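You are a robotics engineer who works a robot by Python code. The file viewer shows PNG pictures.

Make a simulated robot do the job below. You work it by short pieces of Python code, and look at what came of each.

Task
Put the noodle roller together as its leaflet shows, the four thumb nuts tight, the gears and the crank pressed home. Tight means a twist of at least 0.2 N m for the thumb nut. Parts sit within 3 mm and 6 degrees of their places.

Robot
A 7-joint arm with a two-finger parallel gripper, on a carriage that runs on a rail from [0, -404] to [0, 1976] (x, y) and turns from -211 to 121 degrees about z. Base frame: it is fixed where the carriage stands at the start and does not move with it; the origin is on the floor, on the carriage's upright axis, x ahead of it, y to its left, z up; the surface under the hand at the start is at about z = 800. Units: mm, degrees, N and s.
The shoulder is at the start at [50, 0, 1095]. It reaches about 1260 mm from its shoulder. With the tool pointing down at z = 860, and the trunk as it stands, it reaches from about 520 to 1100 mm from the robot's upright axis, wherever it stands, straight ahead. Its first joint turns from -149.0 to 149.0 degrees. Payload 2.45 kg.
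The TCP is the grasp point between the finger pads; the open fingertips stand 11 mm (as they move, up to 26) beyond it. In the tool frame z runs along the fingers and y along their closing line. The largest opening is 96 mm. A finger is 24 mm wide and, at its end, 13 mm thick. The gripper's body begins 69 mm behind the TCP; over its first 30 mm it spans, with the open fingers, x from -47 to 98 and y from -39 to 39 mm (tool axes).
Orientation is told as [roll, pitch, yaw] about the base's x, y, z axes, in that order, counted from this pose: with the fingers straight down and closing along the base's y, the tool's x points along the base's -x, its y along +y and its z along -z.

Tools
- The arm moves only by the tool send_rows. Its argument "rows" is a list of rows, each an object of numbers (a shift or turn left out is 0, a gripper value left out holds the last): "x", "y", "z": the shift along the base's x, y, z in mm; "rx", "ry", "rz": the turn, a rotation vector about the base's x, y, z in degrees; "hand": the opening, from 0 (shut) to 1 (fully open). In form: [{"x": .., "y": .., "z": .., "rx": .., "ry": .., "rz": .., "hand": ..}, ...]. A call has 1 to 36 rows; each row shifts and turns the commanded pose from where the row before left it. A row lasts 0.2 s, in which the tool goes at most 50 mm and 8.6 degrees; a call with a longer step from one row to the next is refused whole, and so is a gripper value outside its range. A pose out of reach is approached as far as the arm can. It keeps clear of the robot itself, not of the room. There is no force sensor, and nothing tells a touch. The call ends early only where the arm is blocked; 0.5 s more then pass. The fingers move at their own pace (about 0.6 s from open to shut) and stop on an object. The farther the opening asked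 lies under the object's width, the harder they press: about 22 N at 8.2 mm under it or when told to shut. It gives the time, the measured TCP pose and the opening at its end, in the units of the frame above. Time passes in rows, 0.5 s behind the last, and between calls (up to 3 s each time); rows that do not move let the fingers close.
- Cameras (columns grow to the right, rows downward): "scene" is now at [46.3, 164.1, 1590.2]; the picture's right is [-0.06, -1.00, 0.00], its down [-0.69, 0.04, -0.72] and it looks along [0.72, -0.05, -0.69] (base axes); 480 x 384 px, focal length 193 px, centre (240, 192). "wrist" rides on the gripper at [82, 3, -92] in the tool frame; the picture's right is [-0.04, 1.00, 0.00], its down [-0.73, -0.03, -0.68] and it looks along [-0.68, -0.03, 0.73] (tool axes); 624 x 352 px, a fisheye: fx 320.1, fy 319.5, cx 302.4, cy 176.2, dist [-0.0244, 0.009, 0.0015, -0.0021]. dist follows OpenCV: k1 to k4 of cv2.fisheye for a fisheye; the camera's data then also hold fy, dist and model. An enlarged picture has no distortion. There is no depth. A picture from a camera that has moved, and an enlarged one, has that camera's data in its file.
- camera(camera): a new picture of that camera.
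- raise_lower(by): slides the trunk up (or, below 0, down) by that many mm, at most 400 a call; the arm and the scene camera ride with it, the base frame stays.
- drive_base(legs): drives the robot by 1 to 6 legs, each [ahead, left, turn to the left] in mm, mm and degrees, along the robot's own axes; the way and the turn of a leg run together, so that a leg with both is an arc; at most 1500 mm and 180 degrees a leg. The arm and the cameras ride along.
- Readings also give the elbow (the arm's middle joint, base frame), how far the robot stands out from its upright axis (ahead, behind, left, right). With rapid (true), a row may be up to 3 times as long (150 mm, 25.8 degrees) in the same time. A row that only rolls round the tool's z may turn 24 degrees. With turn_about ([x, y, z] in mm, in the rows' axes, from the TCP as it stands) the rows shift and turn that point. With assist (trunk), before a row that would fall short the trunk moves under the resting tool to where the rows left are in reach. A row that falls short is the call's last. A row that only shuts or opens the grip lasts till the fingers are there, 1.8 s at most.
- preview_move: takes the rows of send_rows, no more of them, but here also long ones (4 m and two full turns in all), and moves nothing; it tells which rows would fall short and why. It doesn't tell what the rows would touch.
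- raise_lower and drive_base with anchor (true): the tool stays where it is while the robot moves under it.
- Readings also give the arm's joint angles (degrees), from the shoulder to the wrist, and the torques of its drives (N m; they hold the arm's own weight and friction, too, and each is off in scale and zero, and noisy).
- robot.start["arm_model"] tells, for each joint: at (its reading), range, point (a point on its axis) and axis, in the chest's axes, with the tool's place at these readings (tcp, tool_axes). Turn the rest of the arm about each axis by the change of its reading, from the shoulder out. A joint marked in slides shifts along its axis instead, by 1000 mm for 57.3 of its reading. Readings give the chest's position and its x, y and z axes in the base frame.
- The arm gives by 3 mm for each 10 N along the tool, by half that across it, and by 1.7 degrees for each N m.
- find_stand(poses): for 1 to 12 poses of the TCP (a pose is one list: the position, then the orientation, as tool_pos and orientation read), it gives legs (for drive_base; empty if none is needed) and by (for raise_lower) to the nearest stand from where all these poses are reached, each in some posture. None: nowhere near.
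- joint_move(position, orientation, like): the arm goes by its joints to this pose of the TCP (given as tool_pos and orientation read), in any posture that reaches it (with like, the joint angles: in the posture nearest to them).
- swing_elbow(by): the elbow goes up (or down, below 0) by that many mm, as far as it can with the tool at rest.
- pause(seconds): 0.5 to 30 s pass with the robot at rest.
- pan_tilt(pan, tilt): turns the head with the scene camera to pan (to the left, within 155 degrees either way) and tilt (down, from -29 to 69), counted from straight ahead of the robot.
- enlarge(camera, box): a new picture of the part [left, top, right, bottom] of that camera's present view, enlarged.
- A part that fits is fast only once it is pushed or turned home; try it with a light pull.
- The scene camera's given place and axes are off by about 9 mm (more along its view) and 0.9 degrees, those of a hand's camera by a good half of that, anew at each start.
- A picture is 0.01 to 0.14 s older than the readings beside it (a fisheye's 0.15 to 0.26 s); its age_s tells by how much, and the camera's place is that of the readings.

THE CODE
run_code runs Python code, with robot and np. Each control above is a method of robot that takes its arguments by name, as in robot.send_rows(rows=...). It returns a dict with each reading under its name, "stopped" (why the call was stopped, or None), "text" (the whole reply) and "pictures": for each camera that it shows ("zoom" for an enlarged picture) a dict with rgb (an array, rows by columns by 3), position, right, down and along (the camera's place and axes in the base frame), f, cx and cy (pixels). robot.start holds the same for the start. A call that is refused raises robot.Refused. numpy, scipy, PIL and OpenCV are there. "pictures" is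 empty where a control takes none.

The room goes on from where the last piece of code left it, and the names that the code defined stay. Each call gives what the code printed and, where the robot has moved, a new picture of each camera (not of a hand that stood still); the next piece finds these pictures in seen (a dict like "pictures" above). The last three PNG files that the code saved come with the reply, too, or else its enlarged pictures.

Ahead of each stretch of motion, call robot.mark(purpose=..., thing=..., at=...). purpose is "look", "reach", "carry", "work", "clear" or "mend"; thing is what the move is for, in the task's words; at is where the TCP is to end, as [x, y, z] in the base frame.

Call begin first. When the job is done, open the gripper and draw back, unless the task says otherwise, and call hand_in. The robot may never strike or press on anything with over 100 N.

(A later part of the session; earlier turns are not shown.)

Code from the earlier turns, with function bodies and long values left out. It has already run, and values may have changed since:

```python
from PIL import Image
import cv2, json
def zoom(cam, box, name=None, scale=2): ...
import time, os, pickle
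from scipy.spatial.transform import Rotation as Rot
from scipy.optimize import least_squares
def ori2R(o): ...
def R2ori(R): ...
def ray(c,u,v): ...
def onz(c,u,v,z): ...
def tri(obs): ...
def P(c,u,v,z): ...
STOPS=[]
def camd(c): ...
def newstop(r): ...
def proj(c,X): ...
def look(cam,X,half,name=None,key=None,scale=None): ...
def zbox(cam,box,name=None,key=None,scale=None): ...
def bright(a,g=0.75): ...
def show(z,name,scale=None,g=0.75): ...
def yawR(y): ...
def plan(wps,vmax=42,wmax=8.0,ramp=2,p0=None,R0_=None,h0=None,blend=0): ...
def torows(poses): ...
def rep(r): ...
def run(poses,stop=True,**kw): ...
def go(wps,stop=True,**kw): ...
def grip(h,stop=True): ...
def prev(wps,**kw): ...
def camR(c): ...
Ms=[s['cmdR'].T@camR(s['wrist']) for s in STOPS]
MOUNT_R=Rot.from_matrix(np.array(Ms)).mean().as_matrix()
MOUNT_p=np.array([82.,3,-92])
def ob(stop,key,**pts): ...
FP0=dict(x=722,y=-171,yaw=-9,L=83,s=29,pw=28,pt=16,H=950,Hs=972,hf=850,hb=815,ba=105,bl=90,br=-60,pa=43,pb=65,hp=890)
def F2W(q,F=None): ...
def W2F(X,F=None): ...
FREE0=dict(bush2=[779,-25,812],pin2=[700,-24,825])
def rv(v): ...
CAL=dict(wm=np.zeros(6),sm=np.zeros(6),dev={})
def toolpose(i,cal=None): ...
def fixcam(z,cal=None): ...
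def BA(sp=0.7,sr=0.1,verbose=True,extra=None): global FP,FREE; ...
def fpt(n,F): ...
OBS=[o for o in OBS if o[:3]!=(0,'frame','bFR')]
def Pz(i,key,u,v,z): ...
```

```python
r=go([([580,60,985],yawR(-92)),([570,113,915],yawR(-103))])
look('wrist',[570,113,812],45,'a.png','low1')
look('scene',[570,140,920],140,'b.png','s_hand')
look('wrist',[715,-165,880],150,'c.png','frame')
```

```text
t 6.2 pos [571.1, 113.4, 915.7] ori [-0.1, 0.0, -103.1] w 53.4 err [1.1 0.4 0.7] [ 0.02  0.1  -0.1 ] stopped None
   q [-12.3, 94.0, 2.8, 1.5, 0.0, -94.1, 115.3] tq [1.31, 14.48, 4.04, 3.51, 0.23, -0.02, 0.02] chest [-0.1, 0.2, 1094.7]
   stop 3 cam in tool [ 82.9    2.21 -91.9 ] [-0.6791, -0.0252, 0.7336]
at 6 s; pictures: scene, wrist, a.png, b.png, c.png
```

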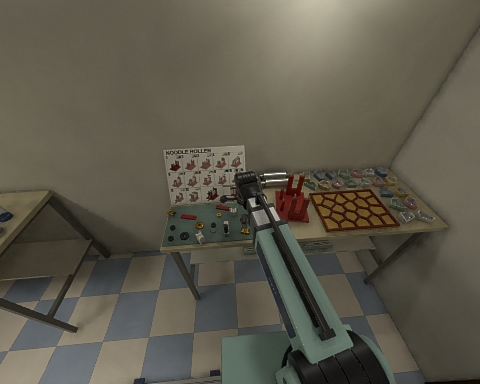

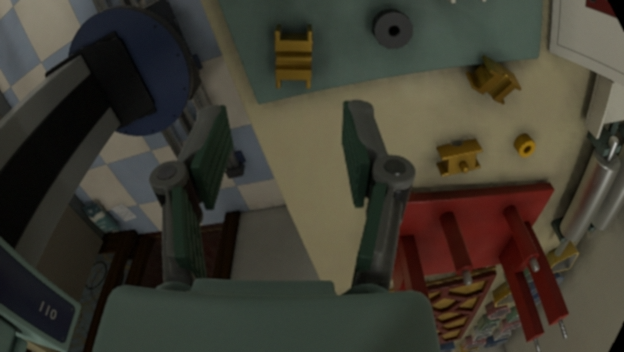

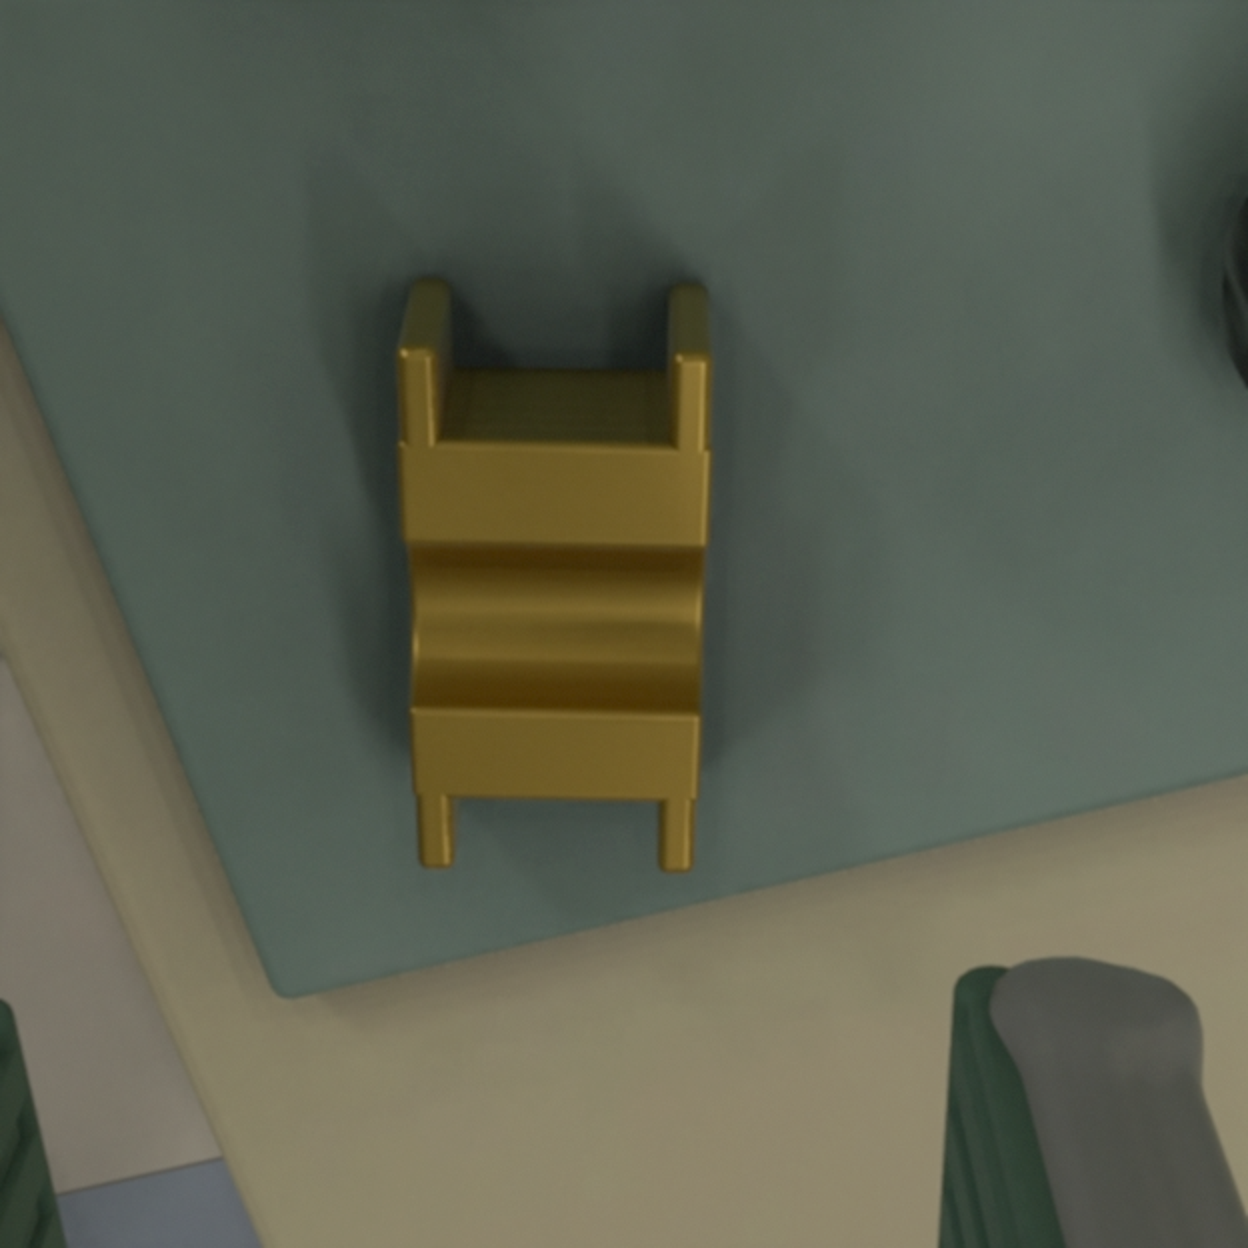

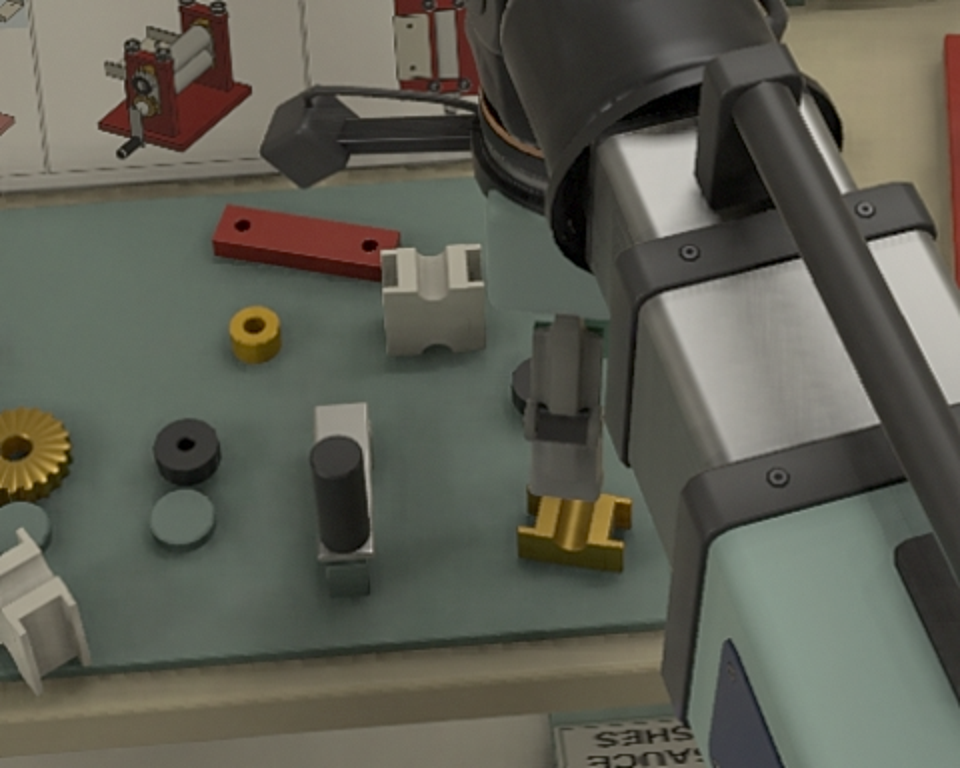

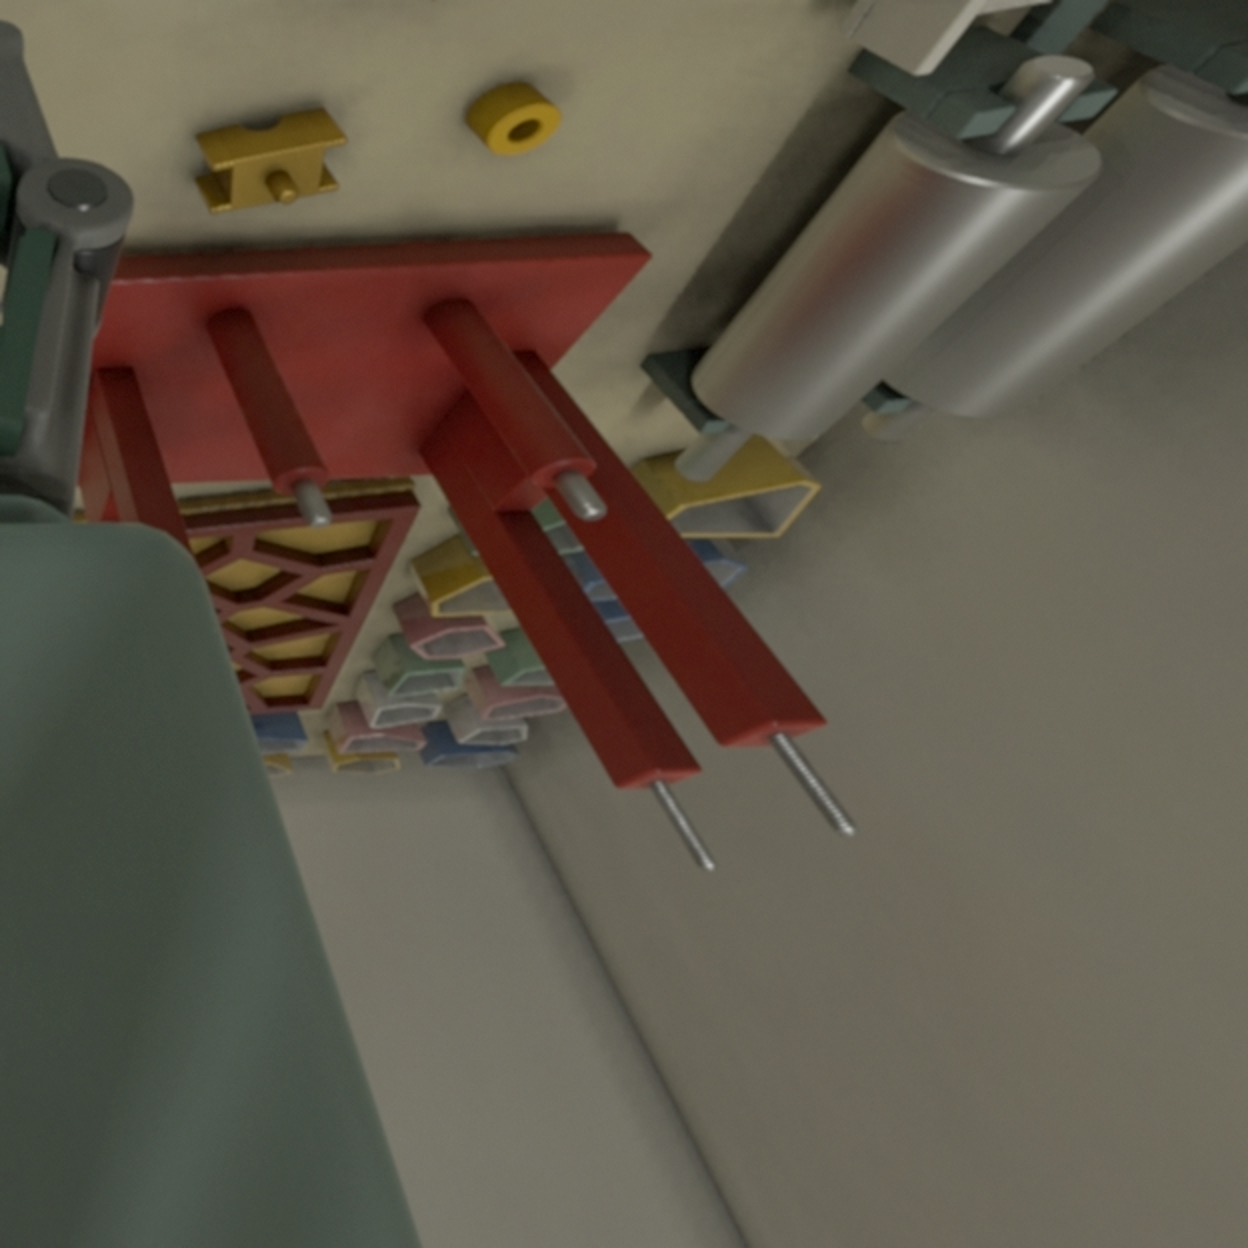

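```python
src=r'''
from scipy.ndimage import map_coordinates, gaussian_filter
def Rz(a): return rv([0,0,a])
def Box(c,h,R=None,rb=0.0,use=True,solid=True,skip=()): return dict(t='box',c=np.array(c,float),h=np.array(h,float),R=np.eye(3) if R is None else R,rb=rb,use=use,solid=solid,skip=skip)
def Cyl(c,r,hl,R=None,use=True,solid=True,caps=(1,1),side=True): return dict(t='cyl',c=np.array(c,float),r=r,hl=hl,R=np.eye(3) if R is None else R,use=use,solid=solid,caps=caps,side=side)
def Ring(c,r,R=None): return dict(t='ring',c=np.array(c,float),r=r,R=np.eye(3) if R is None else R,use=True,solid=False)
def Seg(a,b,n=8): return dict(t='seg',c=(np.array(a,float)+b)/2,d=(np.array(b,float)-a)/2,R=np.eye(3),use=True,solid=False,n=n)
def BoxL(lo,hi,**k): lo=np.array(lo,float);hi=np.array(hi,float); return Box((lo+hi)/2,abs(hi-lo)/2,**k)
def xf(prims,p,R,**k):
    return [dict(q,c=p+R@q['c'],R=R@q['R'],**k) for q in prims]
_E=[(a,sb,sc) for a in range(3) for sb in(-1,1) for sc in(-1,1)]
_I=np.eye(3); NS=12; _t=np.linspace(-0.86,0.86,NS)
_A=np.repeat([_I[a] for a,_,_ in _E],NS,0); _B=np.repeat([_I[(a+1)%3]*sb for a,sb,_ in _E],NS,0); _C=np.repeat([_I[(a+2)%3]*sc for a,_,sc in _E],NS,0); _T=np.tile(_t,12)[:,None]
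_ph=np.linspace(0,2*np.pi,28,endpoint=False); _N=np.c_[np.cos(_ph),np.sin(_ph),0*_ph]; _Tg=np.c_[-np.sin(_ph),np.cos(_ph),0*_ph]
def edges(prims,cp):
    Xs=[];Ts=[];Vs=[];Is=[]
    for i,q in enumerate(prims):
        if not q['use']: continue
        o=q['R'].T@(cp-q['c'])
        if q['t']=='box':
            h=q['h'];rb=q['rb']; X=_A*_T*h+(_B+_C)*(h-rb); d=o-X
            f1=(d*_B).sum(1)>rb; f2=(d*_C).sum(1)>rb
            n=np.cross(_A,d); n/=np.linalg.norm(n,axis=1)[:,None]; n*=np.sign((n*(_B+_C)).sum(1))[:,None]
            sil=f1^f2; X=X+rb*np.where(sil[:,None],n,(_B+_C)*0.7071); T=_A; V=np.where(sil,1.0,np.where(f1&f2,0.4,0))
            for sk in q['skip']:
                sk=np.array(sk,float); V=V*~(((_B@sk)>0.5)|((_C@sk)>0.5))
        elif q['t']=='cyl':
            r=q['r'];hl=q['hl']; D=np.hypot(o[0],o[1]); a0=np.arctan2(o[1],o[0]); da=np.arccos(min(1,r/max(D,1e-6)))
            X=[];T=[];V=[]
            for a in(a0-da,a0+da):
                X.append(np.c_[np.full(NS,r*np.cos(a)),np.full(NS,r*np.sin(a)),_t*hl]); T.append(np.tile([0,0,1.],(NS,1))); V.append(np.full(NS,float(D>r and q['side'])))
            for sg,cap in zip((-1,1),q['caps']):
                Y=_N*r+[0,0,sg*hl]; X.append(Y); T.append(_Tg); f1=np.full(len(Y),sg*o[2]>hl); f2=((o-Y)*_N).sum(1)>0
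                V.append(cap*np.where(f1^f2,1.0,np.where(f1&f2,0.5,0)))
            X=np.vstack(X);T=np.vstack(T);V=np.concatenate(V)
        elif q['t']=='ring':
            X=_N*q['r'];T=_Tg;V=np.full(len(X),float(o[2]>0))
        else:
            X=np.linspace(-.9,.9,q['n'])[:,None]*q['d']; T=np.tile(q['d']/np.linalg.norm(q['d']),(q['n'],1)); V=np.ones(q['n'])
        Xs.append(X@q['R'].T+q['c']);Ts.append(T@q['R'].T);Vs.append(V);Is.append(np.full(len(X),i))
    return np.vstack(Xs),np.vstack(Ts),np.concatenate(Vs),np.concatenate(Is)
def occluded(X,I,prims,cp,eps=0.25):
    occ=np.zeros(len(X),bool); L=np.linalg.norm(X-cp,axis=1)
    for i,q in enumerate(prims):
        if not q['solid']: continue
        o=q['R'].T@(cp-q['c']); d=((X-cp)/L[:,None])@q['R']; d=np.where(abs(d)<1e-9,1e-9,d)
        if q['t']=='box':
            h=q['h']-eps; t1=(-h-o)/d;t2=(h-o)/d; a=np.minimum(t1,t2).max(1); b=np.maximum(t1,t2).min(1)
        else:
            r=q['r']-eps; hl=q['hl']-min(eps,q['hl']/2); A=d[:,0]**2+d[:,1]**2; B=d[:,0]*o[0]+d[:,1]*o[1]; C=o[0]**2+o[1]**2-r*r; D=B*B-A*C; sq=np.sqrt(np.maximum(D,0))
            t1=(-hl-o[2])/d[:,2];t2=(hl-o[2])/d[:,2]; a=np.maximum((-B-sq)/A,np.minimum(t1,t2)); b=np.minimum((-B+sq)/A,np.maximum(t1,t2)); b=np.where(D>0,b,-1e9)
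        occ|=(a<b)&(b>0)&(a<L-0.05)&(I!=i)
    return occ
def ztip(w): return float(np.interp(w,[0,15,30,45,60,75,85,96],[26,26,25.3,23.8,21.5,18,15,11]))
def hand_prims(w,m=1.0):
    zt=ztip(w); P=[BoxL([-27-m,-41-m,-150],[27+m,41+m,-69+m]),BoxL([-14,-22,-80],[15,22,-62])]
    for sg in(-1,1):
        P+=[BoxL([-12-m,sg*(w/2-m*0.5),zt-41-m],[12+m,sg*(w/2+14+m),zt+m]),BoxL([-16-m,sg*(w/2+6),zt-54-m],[16+m,sg*(w/2+26+m),zt-32+m])]
        a=np.array([0,sg*(w/2+12),zt-45]); b=np.array([0,sg*20,-76]); d=a-b; L=np.linalg.norm(d); d/=L
        P.append(Box((a+b)/2,[13+m,11+m,L/2+3],np.c_[[1,0,0],np.cross(d,[1,0,0]),d]))
    return [dict(q,use=False) for q in P]
def hand_at(i,cal=None):
    p,R=toolpose(i,cal); return xf(hand_prims(STOPS[i]['w']),p,R)
def prep(z):
    if '_g' not in z: z['_g']=[gaussian_filter(np.sqrt(z['rgb'][...,k].astype(float)+4)*16,0.8) for k in range(3)]
    return z['_g']
def match(z,c,prims,rng,thr=1.2,mask=None):
    X,T,V,I=edges(prims,c['position']); H,W=z['rgb'].shape[:2]
    ok=(V>0)&(((X-c['position'])@c['along'])>10); ok&=~occluded(X,I,prims,c['position'])
    u=proj(c,X); t=proj(c,X+T*0.2)-u; tl=np.linalg.norm(t,axis=1); t/=np.maximum(tl,1e-9)[:,None]; n=np.c_[-t[:,1],t[:,0]]
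    ok&=(u[:,0]>3)&(u[:,0]<W-4)&(u[:,1]>3)&(u[:,1]<H-4)
    if mask is not None: ok&=mask(X,u)
    idx=np.where(ok)[0]; ss=np.arange(-rng-1.5,rng+1.51,0.5); G=prep(z)
    if len(idx)==0: return idx,u[idx],n[idx],V[idx]
    P=u[idx,None,None,:]+ss[None,:,None,None]*n[idx,None,None,:]+np.array([-2,-1,0,1,2.])[None,None,:,None]*t[idx,None,None,:]-0.5
    pr=np.stack([map_coordinates(g,[P[...,1],P[...,0]],order=1,mode='nearest').mean(2) for g in G],-1)
    g=np.linalg.norm(pr[:,2:]-pr[:,:-2],axis=2); s2=ss[1:-1]
    pk=(g[:,1:-1]>=g[:,2:])&(g[:,1:-1]>g[:,:-2]); sc=np.sqrt(g[:,1:-1])*pk*np.exp(-0.5*(s2[1:-1]/(rng*0.8))**2); k=sc.argmax(1)+1; ar=np.arange(len(idx))
    a,b,cc=g[ar,k-1],g[ar,k],g[ar,k+1]; off=s2[k]+0.5*0.5*(a-cc)/np.minimum(a-2*b+cc,-1e-6)
    good=(b>thr)&(sc.max(1)>0)&(abs(off)<=rng+0.5)
    w=V[idx]*np.clip(b/4,0.3,1)
    idx=idx[good]; return idx,u[idx]+off[good,None]*n[idx],n[idx],w[good]
def efit(views,model,x0,sig,rngs=(8,5,3,2),camf=None,occl=None,spx=1.0,extra=None,verbose=True,mask=None):
    """model(x,z)->prims ; camf(x,z)->cam ; priors x0 +- sig"""
    camf=camf or (lambda x,z:fixcam(z)); x0=np.array(x0,float); sig=np.array(sig,float); x=x0.copy()
    for rng in rngs:
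        M=[]
        for z in views:
            P=model(x,z)+(hand_at(z['stop']) if occl is None else occl(z)); M.append(match(z,camf(x,z),P,rng,mask=mask))
        def res(y):
            x=x0+y*sig; out=[]
            for z,(idx,q,n,w) in zip(views,M):
                c=camf(x,z); X=edges(model(x,z),c['position'])[0][idx]
                e=((proj(c,X)-q)*n).sum(1) if len(idx) else np.zeros(0); k=max(0.6,rng/4)
                out.append(w*np.sign(e)*k*np.sqrt(np.log1p((e/k)**2))/spx)
            out.append(y)
            if extra: out.append(extra(x))
            return np.concatenate(out)
        sol=least_squares(res,(x-x0)/sig,max_nfev=8,diff_step=None,method='lm' if False else 'trf'); x=x0+sol.x*sig
    sd=np.sqrt(np.diag(np.linalg.inv(sol.jac.T@sol.jac)))*sig
    if verbose:
        st=[]
        for z,(idx,q,n,w) in zip(views,M):
            c=camf(x,z); X=edges(model(x,z),c['position'])[0][idx]; e=((proj(c,X)-q)*n).sum(1) if len(idx) else np.zeros(1); st.append((z['stop'],len(idx),round(float(np.median(abs(e))),2)))
        print('fit (stop,n,med px)',st)
    return x,sd
def overlay(z,prims,name=None,c=None,scale=1.5,occl=None,pts=None,g=0.7):
    c=c or fixcam(z); P=prims+(hand_at(z['stop']) if occl is None else occl); X,T,V,I=edges(P,c['position'])
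    ok=(V>0)&~occluded(X,I,P,c['position'])&(((X-c['position'])@c['along'])>10)
    im=cv2.resize(bright(z['rgb'],g),None,fx=scale,fy=scale,interpolation=cv2.INTER_CUBIC)
    for u in proj(c,X[ok])*scale-0.5:
        if abs(u).max()<5000: cv2.circle(im,(int(u[0]*16),int(u[1]*16)),20,(0,255,255),-1,cv2.LINE_AA,4)
    if pts is not None:
        for u in proj(c,pts)*scale: cv2.drawMarker(im,(int(u[0]),int(u[1])),(255,0,255),cv2.MARKER_CROSS,12,1)
    if name: Image.fromarray(im).save(name)
    return im
def tile(ims,name):
    h=max(i.shape[0] for i in ims); Image.fromarray(np.hstack([np.pad(i,((0,h-i.shape[0]),(0,4),(0,0))) for i in ims])).save(name)
def frame_local(F):
    P=[BoxL([-F['ba'],F['br'],F['hb']-F['tb']],[F['ba'],F['bl'],F['hb']],rb=F['rb'],skip=[(0,0,-1)])]
    for a in(-1,1):
        for b in(-1,1):
            P.append(BoxL([a*F['L']-F['pt']/2,b*F['ps']-F['pw']/2,F['hb']],[a*F['L']+F['pt']/2,b*F['ps']+F['pw']/2,F['H']],rb=F['rb'],skip=[(0,0,-1)]))
            P.append(Cyl([a*F['L'],b*F['s'],(F['H']+F['Hs'])/2-0.5],F['rs'],(F['Hs']-F['H'])/2-0.5,caps=(0,0)))
            P.append(Ring([a*F['L'],b*F['s'],F['Hs']],F['rs2']))
        P.append(BoxL([a*F['L']-F['pt']/2,-F['ps']+F['pw']/2,F['hb']],[a*F['L']+F['pt']/2,F['ps']-F['pw']/2,F['hf']],rb=F['rb'],skip=[(0,0,-1),(0,1,0),(0,-1,0)]))
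        P.append(Cyl([a*F['pa'],F['pb'],(F['hb']+F['hq'])/2],F['rq'],(F['hq']-F['hb'])/2,caps=(0,0.5)))
        P.append(Cyl([a*F['pa'],F['pb'],(F['hp']+F['hq'])/2-.5],F['rp'],(F['hp']-F['hq'])/2-.5,caps=(0,0)))
        P.append(Ring([a*F['pa'],F['pb'],F['hp']],F['rp2']))
    return P
def frame_prims(F=None,**k):
    F=F or FP; return xf(frame_local(F),np.array([F['x'],F['y'],0]),Rz(F['yaw']),**k)
'''
open('lib.py','w').write(src); exec(src)
ob(3,'frame',sFL=(849,832),sFR=(710,868),pegF=(595,513),pegN=(321,521),bFL=(651,257),bush2=(523,130),pin2=(288,197),pFLfl=(827,723),pFRfl=(701,770))
BA()
FP.update(tb=12,rb=0.8,rs=3,rs2=2,hq=FP['hp']-11,rq=8,rp=3.5,rp2=2.3)
tile([overlay(STOPS[1]['pics']['nearU'],frame_prims(),scale=1.2),overlay(STOPS[2]['pics']['frame'],frame_prims(),scale=1.2)],'a.png')
z=STOPS[3]['wrist']; z['stop']=3; z['cam']='wrist'
overlay(z,[dict(q,use=True) for q in hand_at(3)],'b.png',occl=[],scale=1.5);
```

```text
{'x': (714.28, 0.88), 'y': (-163.72, 0.97), 'yaw': (-9.94, 0.27), 'L': (83.26, 0.36), 's': (29.34, 0.14), 'pw': (24.23, 0.13), 'pt': (14.93, 0.1), 'H': (937.6, 3.07), 'Hs': (962.41, 3.03), 'hf': (844.11, 3.25), 'hb': (800.25, 3.36), 'ba': (105.62, 0.46), 'bl': (95.84, 0.47), 'br': (-65.34, 0.39), 'pa': (42.69, 0.22), 'pb': (69.04, 0.33), 'hp': (886.19, 3.16), 'ps': (27.8, 0.13)}
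wm [ 3.2   1.99 -0.53  0.27 -0.07 -0.9 ] [1.63 1.72 2.82 0.08 0.07 0.27]
sm [-15.81   3.13  -3.14   0.97   0.1   -0.41]
{'bush2': array([773.13, -15.19, 796.55]), 'pin2': array([694.25, -12.96, 810.9 ])}
0 dev [-0.36  0.51 -0.05  0.06 -0.   -0.19] read [0. 1. 1.] camread [-1.3  0.  -0.5] [ 0.05 -0.07  0.04]
1 dev [ 0.22 -1.64  0.28 -0.06  0.05  0.21] read [-0.9 -1.6  0.2] camread [ 0.55 -0.87 -0.2 ] [ 0.12 -0.05 -0.04]
2 dev [ 0.21  0.82 -1.53  0.04  0.05 -0.06] read [-1.2  0.  -0.5] camread [-1.67  0.72  0.8 ] [-0.    0.19 -0.  ]
3 dev [ 0.03 -0.16  1.06 -0.09 -0.01  0.09] read [1.1 0.4 0.7] camread [0.83 1.38 0.6 ] [-0.07 -0.02 -0.05]
rms 1.176117164207033 [((0, 'frame', 'sFL'), array([0.94, 3.4 ])), ((0, 'fingR', 'pFRfl'), array([-2.44,  1.1 ])), ((0, 'fingR', 'fFnr'), array([-2.73, -0.49])), ((1, 'nearU', 'fNnr'), array([-2.75,  2.38])), ((1, 'nearU', 'fNnl'), array([2.48, 1.13])), ((1, 'nearU', 'fNfl'), array([ 1.48, -2.16])), ((1, 'farU', 'pFLfl'), array([-1.97,  0.84]))]
at 6 s; pictures: a.png, b.png
```

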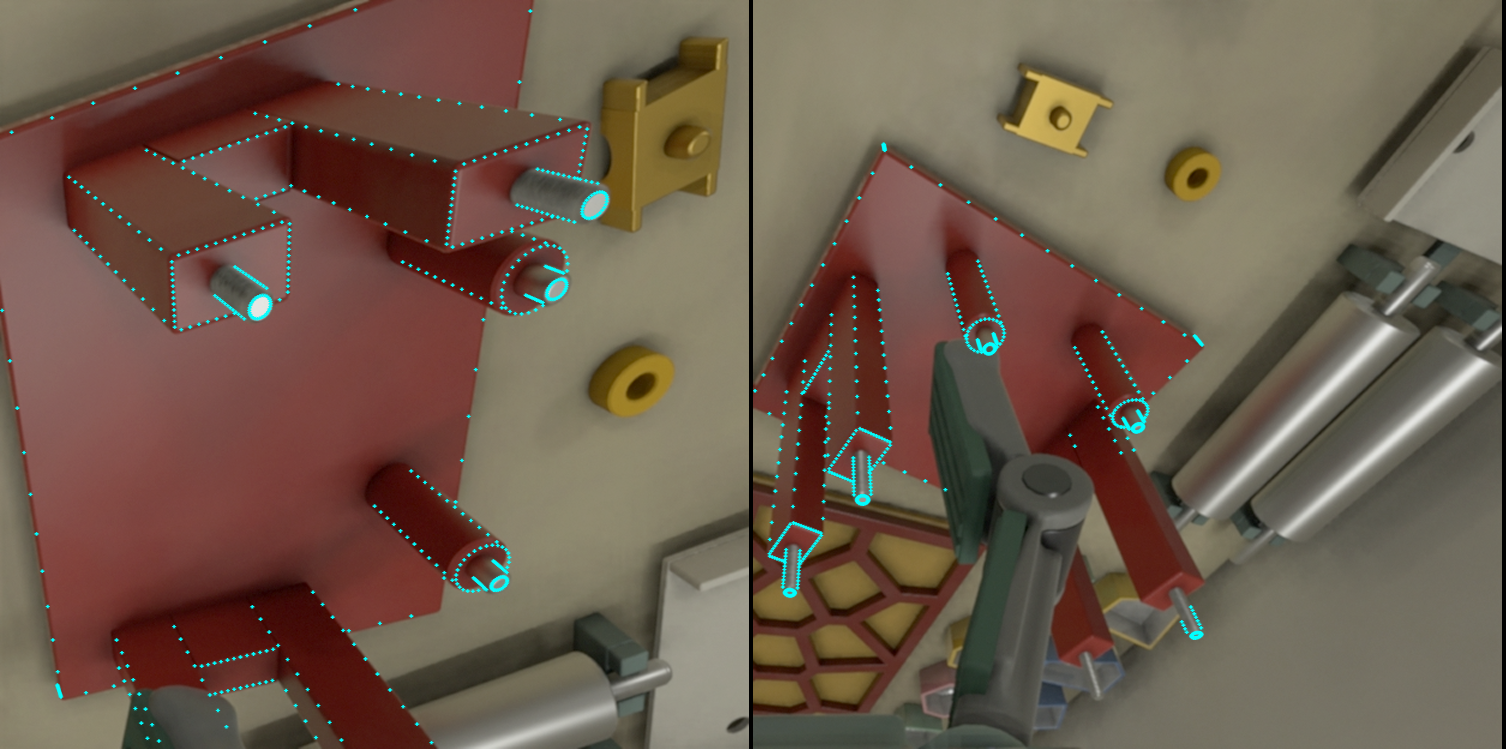

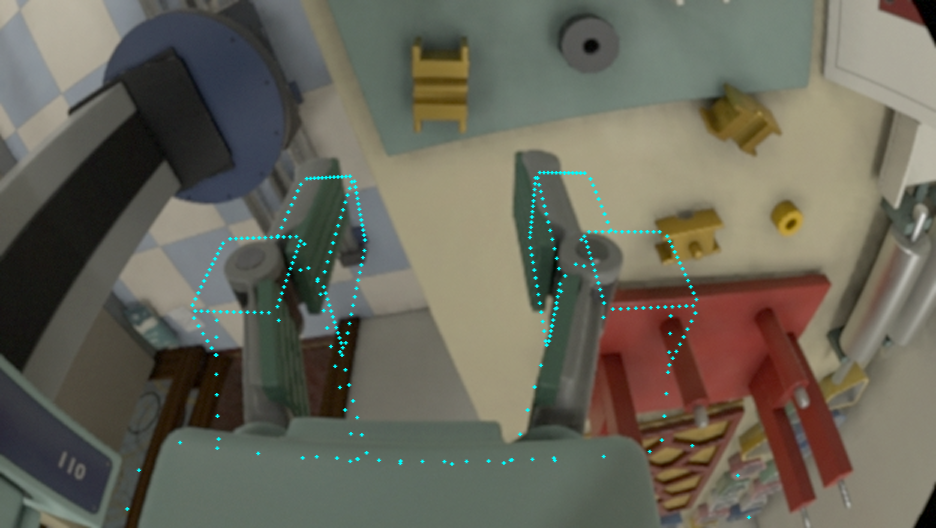

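```python
zl=zbox('wrist',[140,95,260,215],None,'fingL'); zr_=zbox('wrist',[315,95,435,215],None,'fingR')
show(zl,'a.png',1.5,0.6); show(zr_,'b.png',1.5,0.6)
```

```text
at 6 s; pictures: a.png, b.png
```

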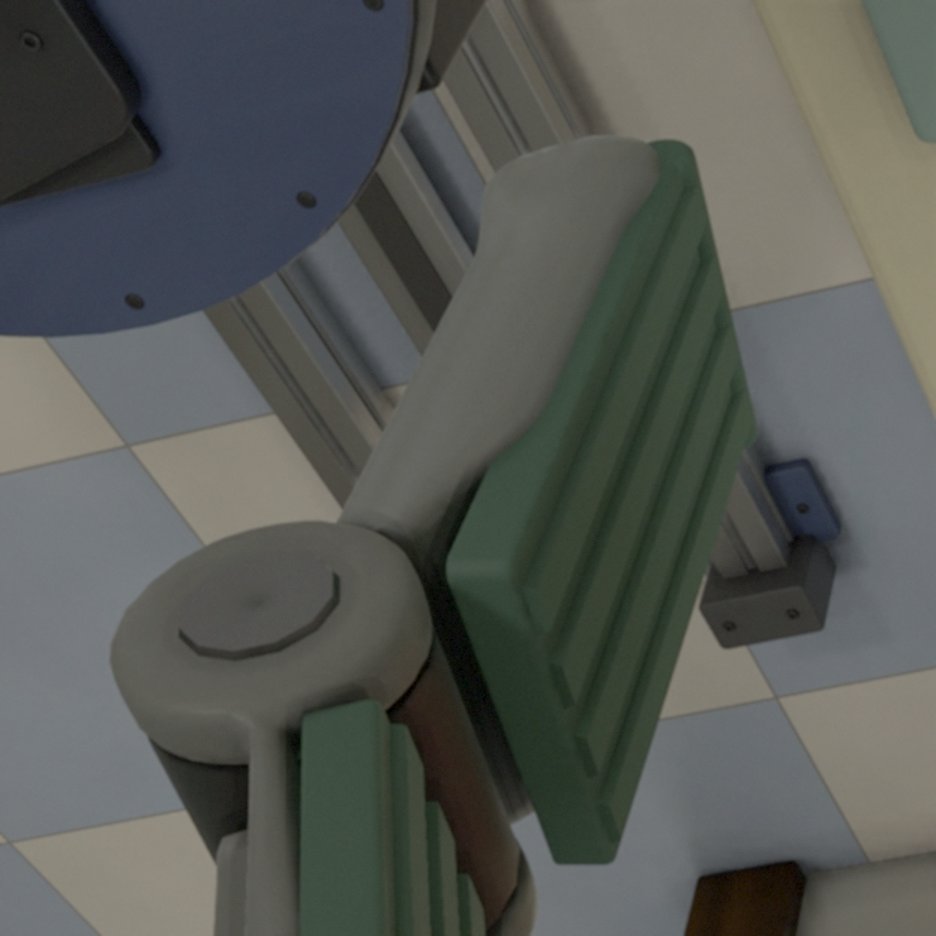

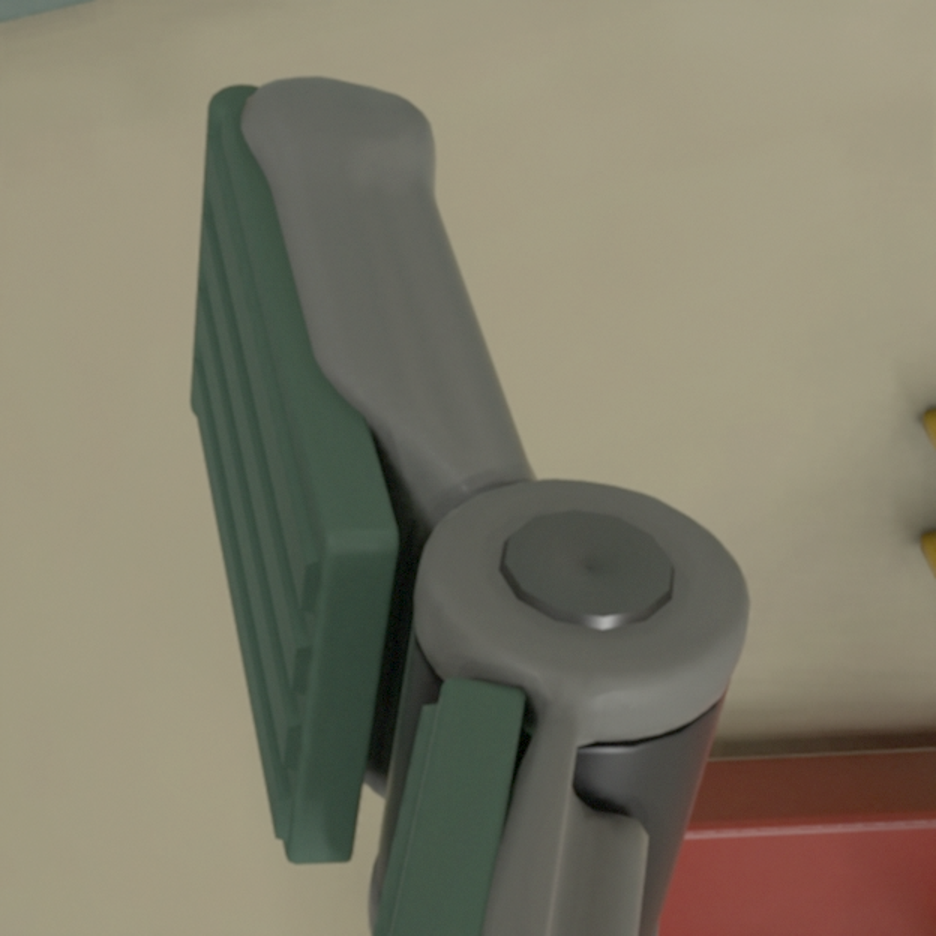

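```python
FO=[]
def fob(i,key,sc,**pts):
    for n,(u,v) in pts.items(): FO.append((i,key,n,u/sc,v/sc))
fob(0,'fingL',2,tN=(806,172),tF=(951,545),bN=(427,795),bF=(650,1157),cap=(60,853))
fob(0,'fingR',2,tN=(268,108),tF=(191,508),bN=(572,748),cap=(950,787))
fob(3,'fingL',1.5,tN=(689,140),tF=(758,437),bN=(512,580),bF=(612,863),cap=(256,602))
fob(3,'fingR',1.5,tN=(209,87),tF=(190,410),bN=(329,548),bF=(289,862),cap=(589,567))
def toolcam(z,wm):
    c=dict(z); c['position']=MOUNT_p+wm[:3]; c['right'],c['down'],c['along']=(rv(wm[3:])@MOUNT_R).T; return c
def fres(wm,g):
    hx,Lp,zt3,xc,dy,dz,w3,w0,yb=g; out=[]
    for i,key,n,u,v in FO:
        sg=-1 if key=='fingL' else 1; w=w0 if i==0 else w3; zt=11 if i==0 else zt3
        X=[xc,sg*(w/2+dy),zt-dz] if n=='cap' else [hx if n[1]=='N' else -hx,sg*(w/2+(yb if n[0]=='b' else 0)),zt-(Lp if n[0]=='b' else 0)]
        out.append((proj(toolcam(STOPS[i]['pics'][key],wm),X)[0]-[u,v])/(0.7 if n=='cap' else 2))
    return np.r_[np.concatenate(out),(hx-11.5)/1,(w3-53.4)/0.3,(w0-96)/0.3,yb/0.5]
G0=[11.5,40,22,16,12,45,53.4,96,0]
sol=least_squares(lambda x:np.r_[fres(x[:6],x[6:]),x[:3]/4,x[3:6]/0.6],np.r_[np.zeros(6),G0])
print(sol.x,np.sqrt(np.diag(np.linalg.inv(sol.jac.T@sol.jac)))); print(sol.fun)
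```

```text
[ 2.16  8.18 -6.52  0.25 -1.12 -0.28 12.02 41.53 23.82 13.86 12.93 45.66 52.98 96.16  1.76] [0.59 0.27 0.55 0.08 0.27 0.08 0.09 0.26 0.1  0.27 0.18 0.31 0.18 0.27 0.13]
[ 0.57  2.67 -0.06 -0.8  -0.94  0.59  1.69  0.94 -1.83 -0.54  1.77  2.46  0.91 -2.45  0.47 -0.81 -2.37 -0.07  0.82  1.07  0.43 -1.99 -0.76 -3.57  1.89  2.04
  0.77  0.93  0.93  1.19  0.56 -2.25 -0.   -1.79 -0.22  2.73  1.38 -0.25  0.52 -1.41  0.53  3.52  0.54  2.05 -1.63  0.42 -1.86 -0.47]
at 6 s; pictures: none, as the robot has not moved
```

```python
def fres(wm,g):
    hx,Lp,zt3,xc,dy,dz,w3,w0,yb,hxb,yb3=g; out=[]
    for i,key,n,u,v in FO:
        sg=-1 if key=='fingL' else 1; w=w0 if i==0 else w3; zt=11 if i==0 else zt3; y_=yb if i==0 else yb3; h=hx if n[0]=='t' else hxb
        X=[xc,sg*(w/2+dy+y_),zt-dz] if n=='cap' else [h if n[1]=='N' else -h,sg*(w/2+(y_ if n[0]=='b' else 0)),zt-(Lp if n[0]=='b' else 0)]
        out.append((proj(toolcam(STOPS[i]['pics'][key],wm),X)[0]-[u,v])/(0.7 if n=='cap' else 2))
    return np.r_[np.concatenate(out),(hx-11.5)/1,(hxb-11.5)/1,(w3-53.4)/0.4,(w0-96)/0.4,yb/2,(yb3-yb)/0.3]
G0=[11.5,40,22,16,12,45,53.4,96,0,11.5,0]
sol=least_squares(lambda x:np.r_[fres(x[:6],x[6:]),x[:3]/5,x[3:6]/0.6],np.r_[np.zeros(6),G0])
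print(sol.x,np.sqrt(np.diag(np.linalg.inv(sol.jac.T@sol.jac)))); print(sol.fun)
GF=sol.x[6:]; WMF=sol.x[:6]
def hand_prims(w,m=1.5):
    zt=ztip(w); P=[BoxL([-24-m,-40-m,-150],[24+m,40+m,-69+m]),BoxL([-14,-22,-80],[15,22,-62])]
    for sg in(-1,1):
        P+=[BoxL([-12-m,sg*(w/2-m*0.5),zt-42-m],[12+m,sg*(w/2+13+m),zt+m]),BoxL([-14-m,sg*(w/2+6),zt-53-m],[14+m,sg*(w/2+23+m),zt-37+m])]
        a=np.array([0,sg*(w/2+13),zt-45]); b=np.array([0,sg*23,-76]); d=a-b; L=np.linalg.norm(d); d/=L
        P.append(Box((a+b)/2,[12+m,8+m,L/2+3],np.c_[[1,0,0],np.cross(d,[1,0,0]),d]))
    return [dict(q,use=False) for q in P]
def hand_view(z):
    # the hand as this camera sees it (wrist: by the finger calibration)
    if z['cam']!='wrist': return hand_at(z['stop'])
    c=fixcam(z); R=camR(c)@(rv(WMF[3:])@MOUNT_R).T; p=c['position']-R@(MOUNT_p+WMF[:3])
    return xf(hand_prims(STOPS[z['stop']]['w']),p,R)
# stage 1: free camera per stop, frame shape
fk=[k for k in FP if k not in('x','y','yaw','H','L','tb')]
views=[STOPS[i]['pics'][k] for i,k in [(0,'frame'),(0,'fingR'),(1,'nearU'),(1,'farU'),(1,'frame'),(2,'nearU'),(2,'farU'),(2,'frame'),(2,'base'),(3,'frame')]]
def camd6(z,d,piv):
    c=fixcam(z); Rd=rv(d[3:]); c['position']=piv+Rd@(c['position']-piv)+d[:3]; c['right'],c['down'],c['along']=(Rd@camR(c)).T; return c
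piv=np.array([715,-164,900.])
nf=len(fk)
t=time.time()
x,sd=efit(views,lambda x,z:frame_prims(dict(FP,**dict(zip(fk,x[:nf])))),np.r_[[FP[k] for k in fk],np.zeros(24)],np.r_[[0.3 if k[0]=='r' else 2 for k in fk],np.tile([2,2,2,.5,.5,.5],4)],rngs=(6,4,2.5,2),camf=lambda x,z:camd6(z,x[nf+6*z['stop']:nf+6*z['stop']+6],piv),occl=hand_view)
print(time.time()-t); print({k:(round(float(a),2),round(float(b),2)) for k,a,b in zip(fk,x,sd)},FP['L'],FP['H']); print(x[nf:].reshape(4,6)); print(sd[nf:].reshape(4,6))
F1=dict(FP,**dict(zip(fk,x[:nf]))); X1=x.copy()
tile([overlay(z,frame_prims(F1),c=camd6(z,x[nf+6*z['stop']:nf+6*z['stop']+6],piv),scale=1.2,occl=hand_view(z)) for z in (views[2],views[7])],'a.png')
```

```text
[ 1.44  8.3  -7.32  0.28 -0.67 -0.24 12.43 41.71 23.92 13.5  11.26 45.76 53.11 96.07  1.87 11.49  1.74] [0.72 0.28 0.65 0.08 0.32 0.09 0.11 0.3  0.11 0.28 0.18 0.37 0.24 0.36 0.18 0.12 0.14]
[ 0.71  0.99  0.95  0.92 -0.33  1.89 -0.44 -0.8  -1.87 -0.6   1.39  0.55  0.23 -0.72 -0.02  0.49 -2.01 -0.48  0.59 -0.47  0.81 -0.07 -0.18 -2.07  0.76 -0.07
  1.15  1.32  1.04 -0.59  0.62 -0.24 -0.41 -0.23  0.21  0.37  1.31 -0.15  0.93 -0.01 -0.74  0.18  0.94 -0.45  0.29  1.66 -1.46  0.46 -1.12 -0.41]
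fit (stop,n,med px) [(0, 700, 0.37), (0, 86, 0.57), (1, 539, 0.29), (1, 206, 0.35), (1, 674, 0.32), (2, 286, 0.3), (2, 168, 0.28), (2, 648, 0.38), (2, 314, 0.43), (3, 497, 0.47)]
88.18909645080566
{'s': (29.45, 0.03), 'pw': (24.88, 0.13), 'pt': (15.82, 0.1), 'Hs': (962.08, 0.07), 'hf': (844.63, 0.18), 'hb': (801.02, 0.19), 'ba': (106.18, 0.09), 'bl': (96.05, 0.13), 'br': (-65.34, 0.13), 'pa': (42.62, 0.03), 'pb': (69.07, 0.05), 'hp': (885.55, 0.11), 'ps': (27.93, 0.03), 'rb': (1.22, 0.2), 'rs': (3.03, 0.02), 'rs2': (2.03, 0.02), 'hq': (871.41, 0.23), 'rq': (8.82, 0.03), 'rp': (4.08, 0.03), 'rp2': (2.56, 0.04)} 83.2634345808656 937.5996217393634
[[-0.06  0.06 -0.53  0.08 -0.02 -0.01]
 [-0.05  0.06 -0.6   0.06 -0.04  0.06]
 [-0.07  0.25 -0.56  0.02  0.04 -0.06]
 [ 0.39 -0.65 -0.58  0.01 -0.04 -0.  ]]
[[0.06 0.11 0.14 0.05 0.03 0.03]
 [0.06 0.04 0.12 0.03 0.02 0.02]
 [0.05 0.08 0.1  0.03 0.02 0.02]
 [0.22 0.46 0.17 0.08 0.07 0.08]]
at 6 s; pictures: a.png
```

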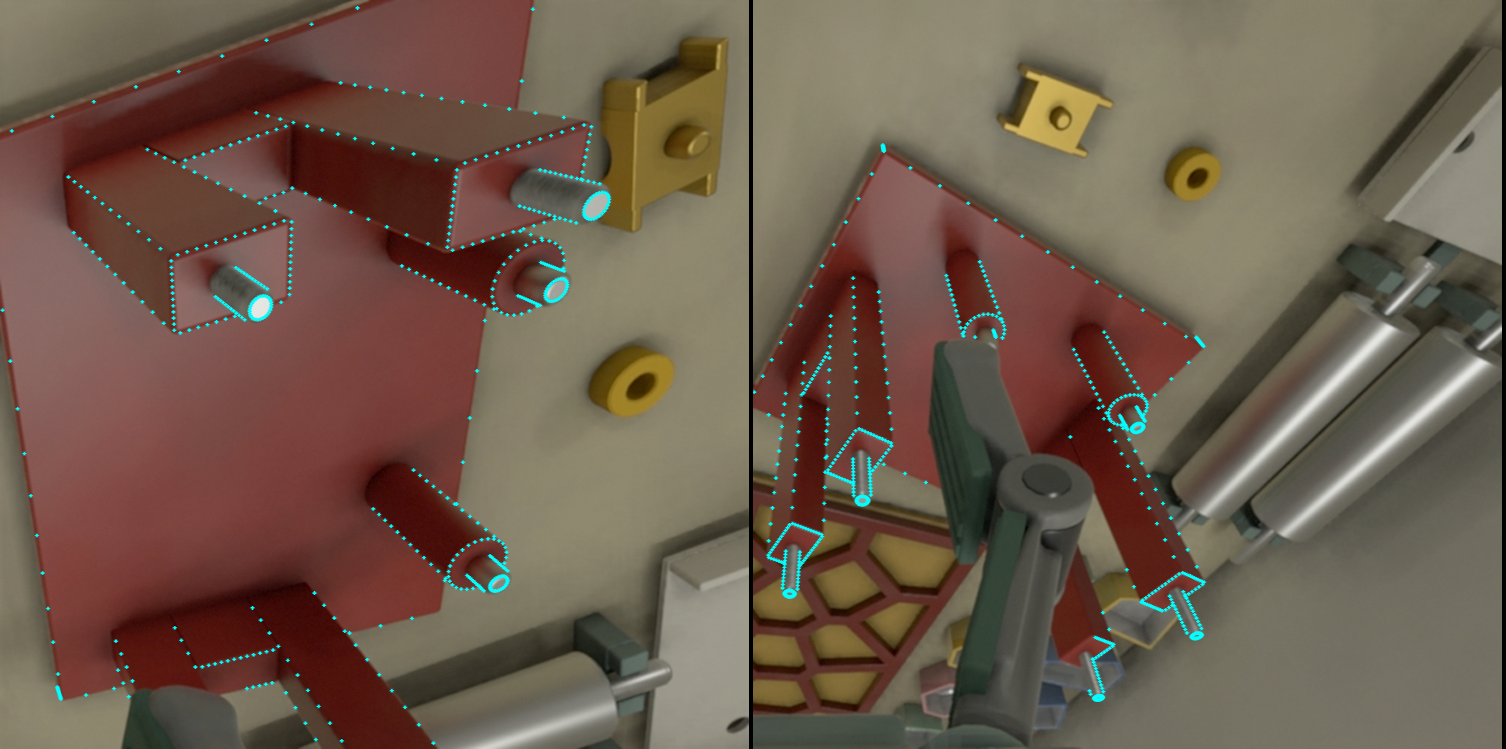

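```python
FS=dict(F1)   # frame shape, fixed from here (scale fitted apart)
REL={}  # camera pose in the frame's own axes (unscaled)
def setrel(i,c,F,sd=None):
    Rf=Rz(F['yaw']); REL[i]=(Rf.T@(c['position']-[F['x'],F['y'],0]),Rf.T@camR(c))
for i,z in [(0,views[0]),(1,views[2]),(2,views[5]),(3,views[9])]: setrel(i,camd6(z,X1[nf+6*i:nf+6*i+6],piv),F1)
def basepose(i,mode):
    s=STOPS[i]
    if mode=='cmd': return s['cmd'],s['cmdR']
    if mode=='read': return s['pos'],s['R']
    R=camR(s['wrist'])@MOUNT_R.T; return s['wrist']['position']-R@MOUNT_p,R
def handeye(mode,fing=True,ids=None,show_=True):
    ids=ids or sorted(REL)
    def res(x,det=False):
        Rf=rv([x[4],x[5],0])@Rz(x[3]); sc=x[6]; wm=x[7:13]; out=[]
        for i in ids:
            p,R=basepose(i,mode); pc,Rc=REL[i]
            cw=np.r_[x[:2],x[2]]+Rf@((pc-[0,0,FS['H']])*sc); Rw=Rf@Rc
            Rt=Rw@(rv(wm[3:])@MOUNT_R).T; pt=cw-Rt@(MOUNT_p+wm[:3])
            out.append(np.r_[pt-p,np.degrees(Rot.from_matrix(Rt@R.T).as_rotvec())])
        if det: return np.array(out)
        o=[(np.array(out)/[.7,.7,.7,.1,.1,.1]).ravel(),x[4:6]/0.2,wm[:3]/5,wm[3:]/0.6]
        if fing: o.append((wm-WMF)/[1,.4,1,.12,.4,.12])
        return np.concatenate(o)
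    sol=least_squares(res,np.r_[715,-164,940,-10,0,0,1,np.zeros(6)])
    if show_: print(mode,fing,'cost',round(sol.cost,1),'frame',sol.x[:6],'scale',round(sol.x[6],4),'wm',sol.x[7:]); print(res(sol.x,True))
    return sol.x
for m in('cmd','read','cam'):
    for f in(False,True): handeye(m,f)
```

```text
cmd False cost 17.2 frame [ 713.52 -162.9   937.04  -10.08   -0.     -0.06] scale 1.0043 wm [ 5.41  1.61  0.12  0.2  -0.1  -0.77]
[[-0.56  0.75  0.18  0.06 -0.05 -0.2 ]
 [ 0.45 -1.6   0.48 -0.05  0.01  0.27]
 [ 0.32  1.15 -1.25  0.06  0.1  -0.12]
 [-0.22 -0.3   0.6  -0.04 -0.05  0.08]]
cmd True cost 29.6 frame [ 715.74 -161.45  947.06  -10.52   -0.12   -0.04] scale 0.9894 wm [ 3.17  8.03 -7.03  0.27 -0.16 -0.32]
[[-0.07  1.02 -0.36  0.02  0.02 -0.19]
 [-0.12 -2.36  0.01 -0.08  0.05  0.28]
 [-0.72  1.05 -1.45  0.02  0.06 -0.11]
 [ 0.91  0.29  1.8  -0.12 -0.12  0.1 ]]
read False cost 18.5 frame [ 714.13 -161.92  938.88  -10.51   -0.03   -0.05] scale 0.9976 wm [ 5.21  5.26 -0.09  0.16 -0.13 -0.34]
[[-0.89 -0.12 -0.85  0.01 -0.01 -0.21]
 [ 0.79 -0.56  0.36 -0.09  0.07  0.26]
 [ 0.88  0.87 -0.44 -0.    0.02 -0.23]
 [-0.78 -0.19  0.94 -0.05 -0.11  0.18]]
read True cost 24.4 frame [ 715.66 -161.63  947.58  -10.56   -0.1    -0.03] scale 0.9885 wm [ 2.77  8.18 -7.04  0.22 -0.17 -0.29]
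[[-0.56 -0.13 -1.16 -0.01  0.05 -0.2 ]
 [ 0.34 -0.87  0.08 -0.1   0.09  0.27]
 [ 0.28  1.07 -0.57 -0.03 -0.   -0.22]
 [-0.07 -0.06  1.66 -0.1  -0.16  0.19]]
cam False cost 22.6 frame [ 713.95 -161.64  937.96  -10.46    0.05   -0.01] scale 1.0002 wm [ 5.12  4.78 -0.02  0.2  -0.03 -0.41]
[[ 0.1   0.56  0.22  0.08 -0.01 -0.26]
 [-0.87 -1.22  0.57 -0.14  0.04  0.28]
 [ 1.55  0.78 -1.68  0.05 -0.07 -0.14]
 [-0.77 -0.12  0.88  0.02  0.03  0.12]]
cam True cost 29.1 frame [ 715.55 -161.18  946.86  -10.57   -0.03   -0.  ] scale 0.9904 wm [ 2.79  8.16 -7.04  0.26 -0.07 -0.29]
[[ 0.45  0.6  -0.12  0.05  0.04 -0.25]
 [-1.33 -1.59  0.27 -0.15  0.07  0.3 ]
 [ 0.89  0.92 -1.81  0.03 -0.1  -0.13]
 [-0.02  0.07  1.65 -0.03 -0.02  0.13]]
at 6 s; pictures: none, as the robot has not moved
```

```python
WM=np.array([3.0,8.1,-7.0,0.26,-0.2,-0.28]); CAL['wm']=WM.copy(); WMF=WM.copy()
sc=0.99; FP={k:(v*sc if k not in('x','y','yaw','H','Hs','hf','hb','hp','hq') else v) for k,v in F1.items()}
for k in('H','Hs','hf','hb','hp','hq'): FP[k]=947+(F1[k]-F1['H'])*sc
FP.update(x=715.7,y=-161.5,yaw=-10.5,tb=12); print({k:round(float(v),2) for k,v in FP.items()})
def dev_from_cam(i,c):
    s=STOPS[i]; Rt=camR(c)@(rv(WM[3:])@MOUNT_R).T; pt=c['position']-Rt@(MOUNT_p+WM[:3])
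    CAL['dev'][i]=np.r_[pt-s['cmd'],np.degrees(Rot.from_matrix(Rt@s['cmdR'].T).as_rotvec())]
for i,(pc,Rc) in REL.items():
    Rf=Rz(FP['yaw']); R=Rf@Rc; c=dict(position=np.array([FP['x'],FP['y'],947])+Rf@((pc-[0,0,F1['H']])*sc),right=R[:,0],down=R[:,1],along=R[:,2]); dev_from_cam(i,c); print(i,CAL['dev'][i])
def hand_view(z): return hand_at(z['stop'])
# scene camera from the frame + shared points
look('wrist',[643,120,812],30,None,'nutD'); look('wrist',[720,65,812],45,None,'low2'); look('wrist',[700,40,812],110,None,'mid')
CAL['sm']=np.array([-8,0,0,1,0.1,-0.6])
def scam(x,z): return fixcam(z,dict(CAL,sm=x[:6]))
zf=STOPS[0]['pics']['s_frame']
pts=[o for o in OBS if o[1]=='s_frame' and o[2] not in FREE0]
sol=least_squares(lambda x:np.r_[(proj(scam(x,zf),np.array([fpt(o[2],FP) for o in pts]))-[o[3:5] for o in pts]).ravel(),x[:3]/7,x[3:]/.7],CAL['sm']); print(sol.x)
x,sd=efit([zf],lambda x,z:frame_prims(),sol.x,[6,6,6,.6,.6,.6],rngs=(3,2,2),camf=scam,occl=lambda z:[]); print(x,sd); CAL['sm']=x
def block_local(B,kind):
    lc,lo,wo,wi,h,rg=[B[k] for k in('lc','lo','wo','wi','h','rg')]; P=[]
    for b in(-1,1):
        P.append(BoxL([-wo,b*rg,0],[wo,b*lc,h],skip=[(0,-b,0)]))
        if kind!='top': P.append(Seg([-wo,b*rg,h],[wo,b*rg,h]))
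        for a in(-1,1): P.append(BoxL([a*wi,b*(lc-1),0],[a*wo,b*lo,h],rb=0.6,skip=[(0,-b,0)]))
    P.append(BoxL([-wo,-rg-1,0 if kind=='low' else B['dg']],[wo,rg+1,h if kind=='top' else h-B['dg']],use=False))
    if kind=='top': P+=[Cyl([0,0,h+B['hp']/2],B['rp'],B['hp']/2,caps=(0,0)),Ring([0,0,h+B['hp']],B['rp']-1.2)]
    return P
z=STOPS[3]['pics']['low1']; zs=STOPS[0]['pics']['s_m2']
for n,a,b in [('c1',(582,510),(710,356)),('c2',(718,527),(692,871)),('c3',(707,589),(419,867)),('c4',(570,566),(399,350)),('mat',(777,690),(280,998))]:
    print(n,*tri([(fixcam(zs),a[0]/2,a[1]/2),(fixcam(z),b[0]/2,b[1]/2)]))
```

```text
{'x': 715.7, 'y': -161.5, 'yaw': -10.5, 'L': 82.43, 's': 29.15, 'pw': 24.64, 'pt': 15.67, 'H': 947.0, 'Hs': 971.24, 'hf': 854.96, 'hb': 811.79, 'ba': 105.12, 'bl': 95.09, 'br': -64.68, 'pa': 42.19, 'pb': 68.38, 'hp': 895.47, 'ps': 27.66, 'tb': 12.0, 'rb': 1.21, 'rs': 3.0, 'rs2': 2.01, 'hq': 881.48, 'rq': 8.73, 'rp': 4.04, 'rp2': 2.54}
0 [-0.26  0.44 -0.77  0.13  0.11 -0.14]
1 [-0.35 -2.7  -0.11  0.05  0.14  0.34]
2 [-0.92  1.11 -1.13  0.18  0.13 -0.05]
3 [ 0.72  0.72  2.44  0.05 -0.07  0.15]
[-7.1   7.8  -3.61  0.94 -0.13 -0.87]
fit (stop,n,med px) [(0, 821, 0.32)]
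[-5.79  9.23 -2.99  0.97 -0.09 -1.  ] [0.68 0.8  0.98 0.05 0.05 0.04]
c1 [590.18 134.43 817.67] [0.01, 0.01]
c2 [579.07  94.61 819.07] [0.19, 0.19]
c3 [556.75 100.92 819.91] [0.61, 0.61]
c4 [568.31 140.67 820.31] [0.86, 0.86]
mat [534.33  81.98 799.1 ] [0.03, 0.03]
at 6 s; pictures: 056_zoom.png, 057_zoom.png, 058_zoom.png
```

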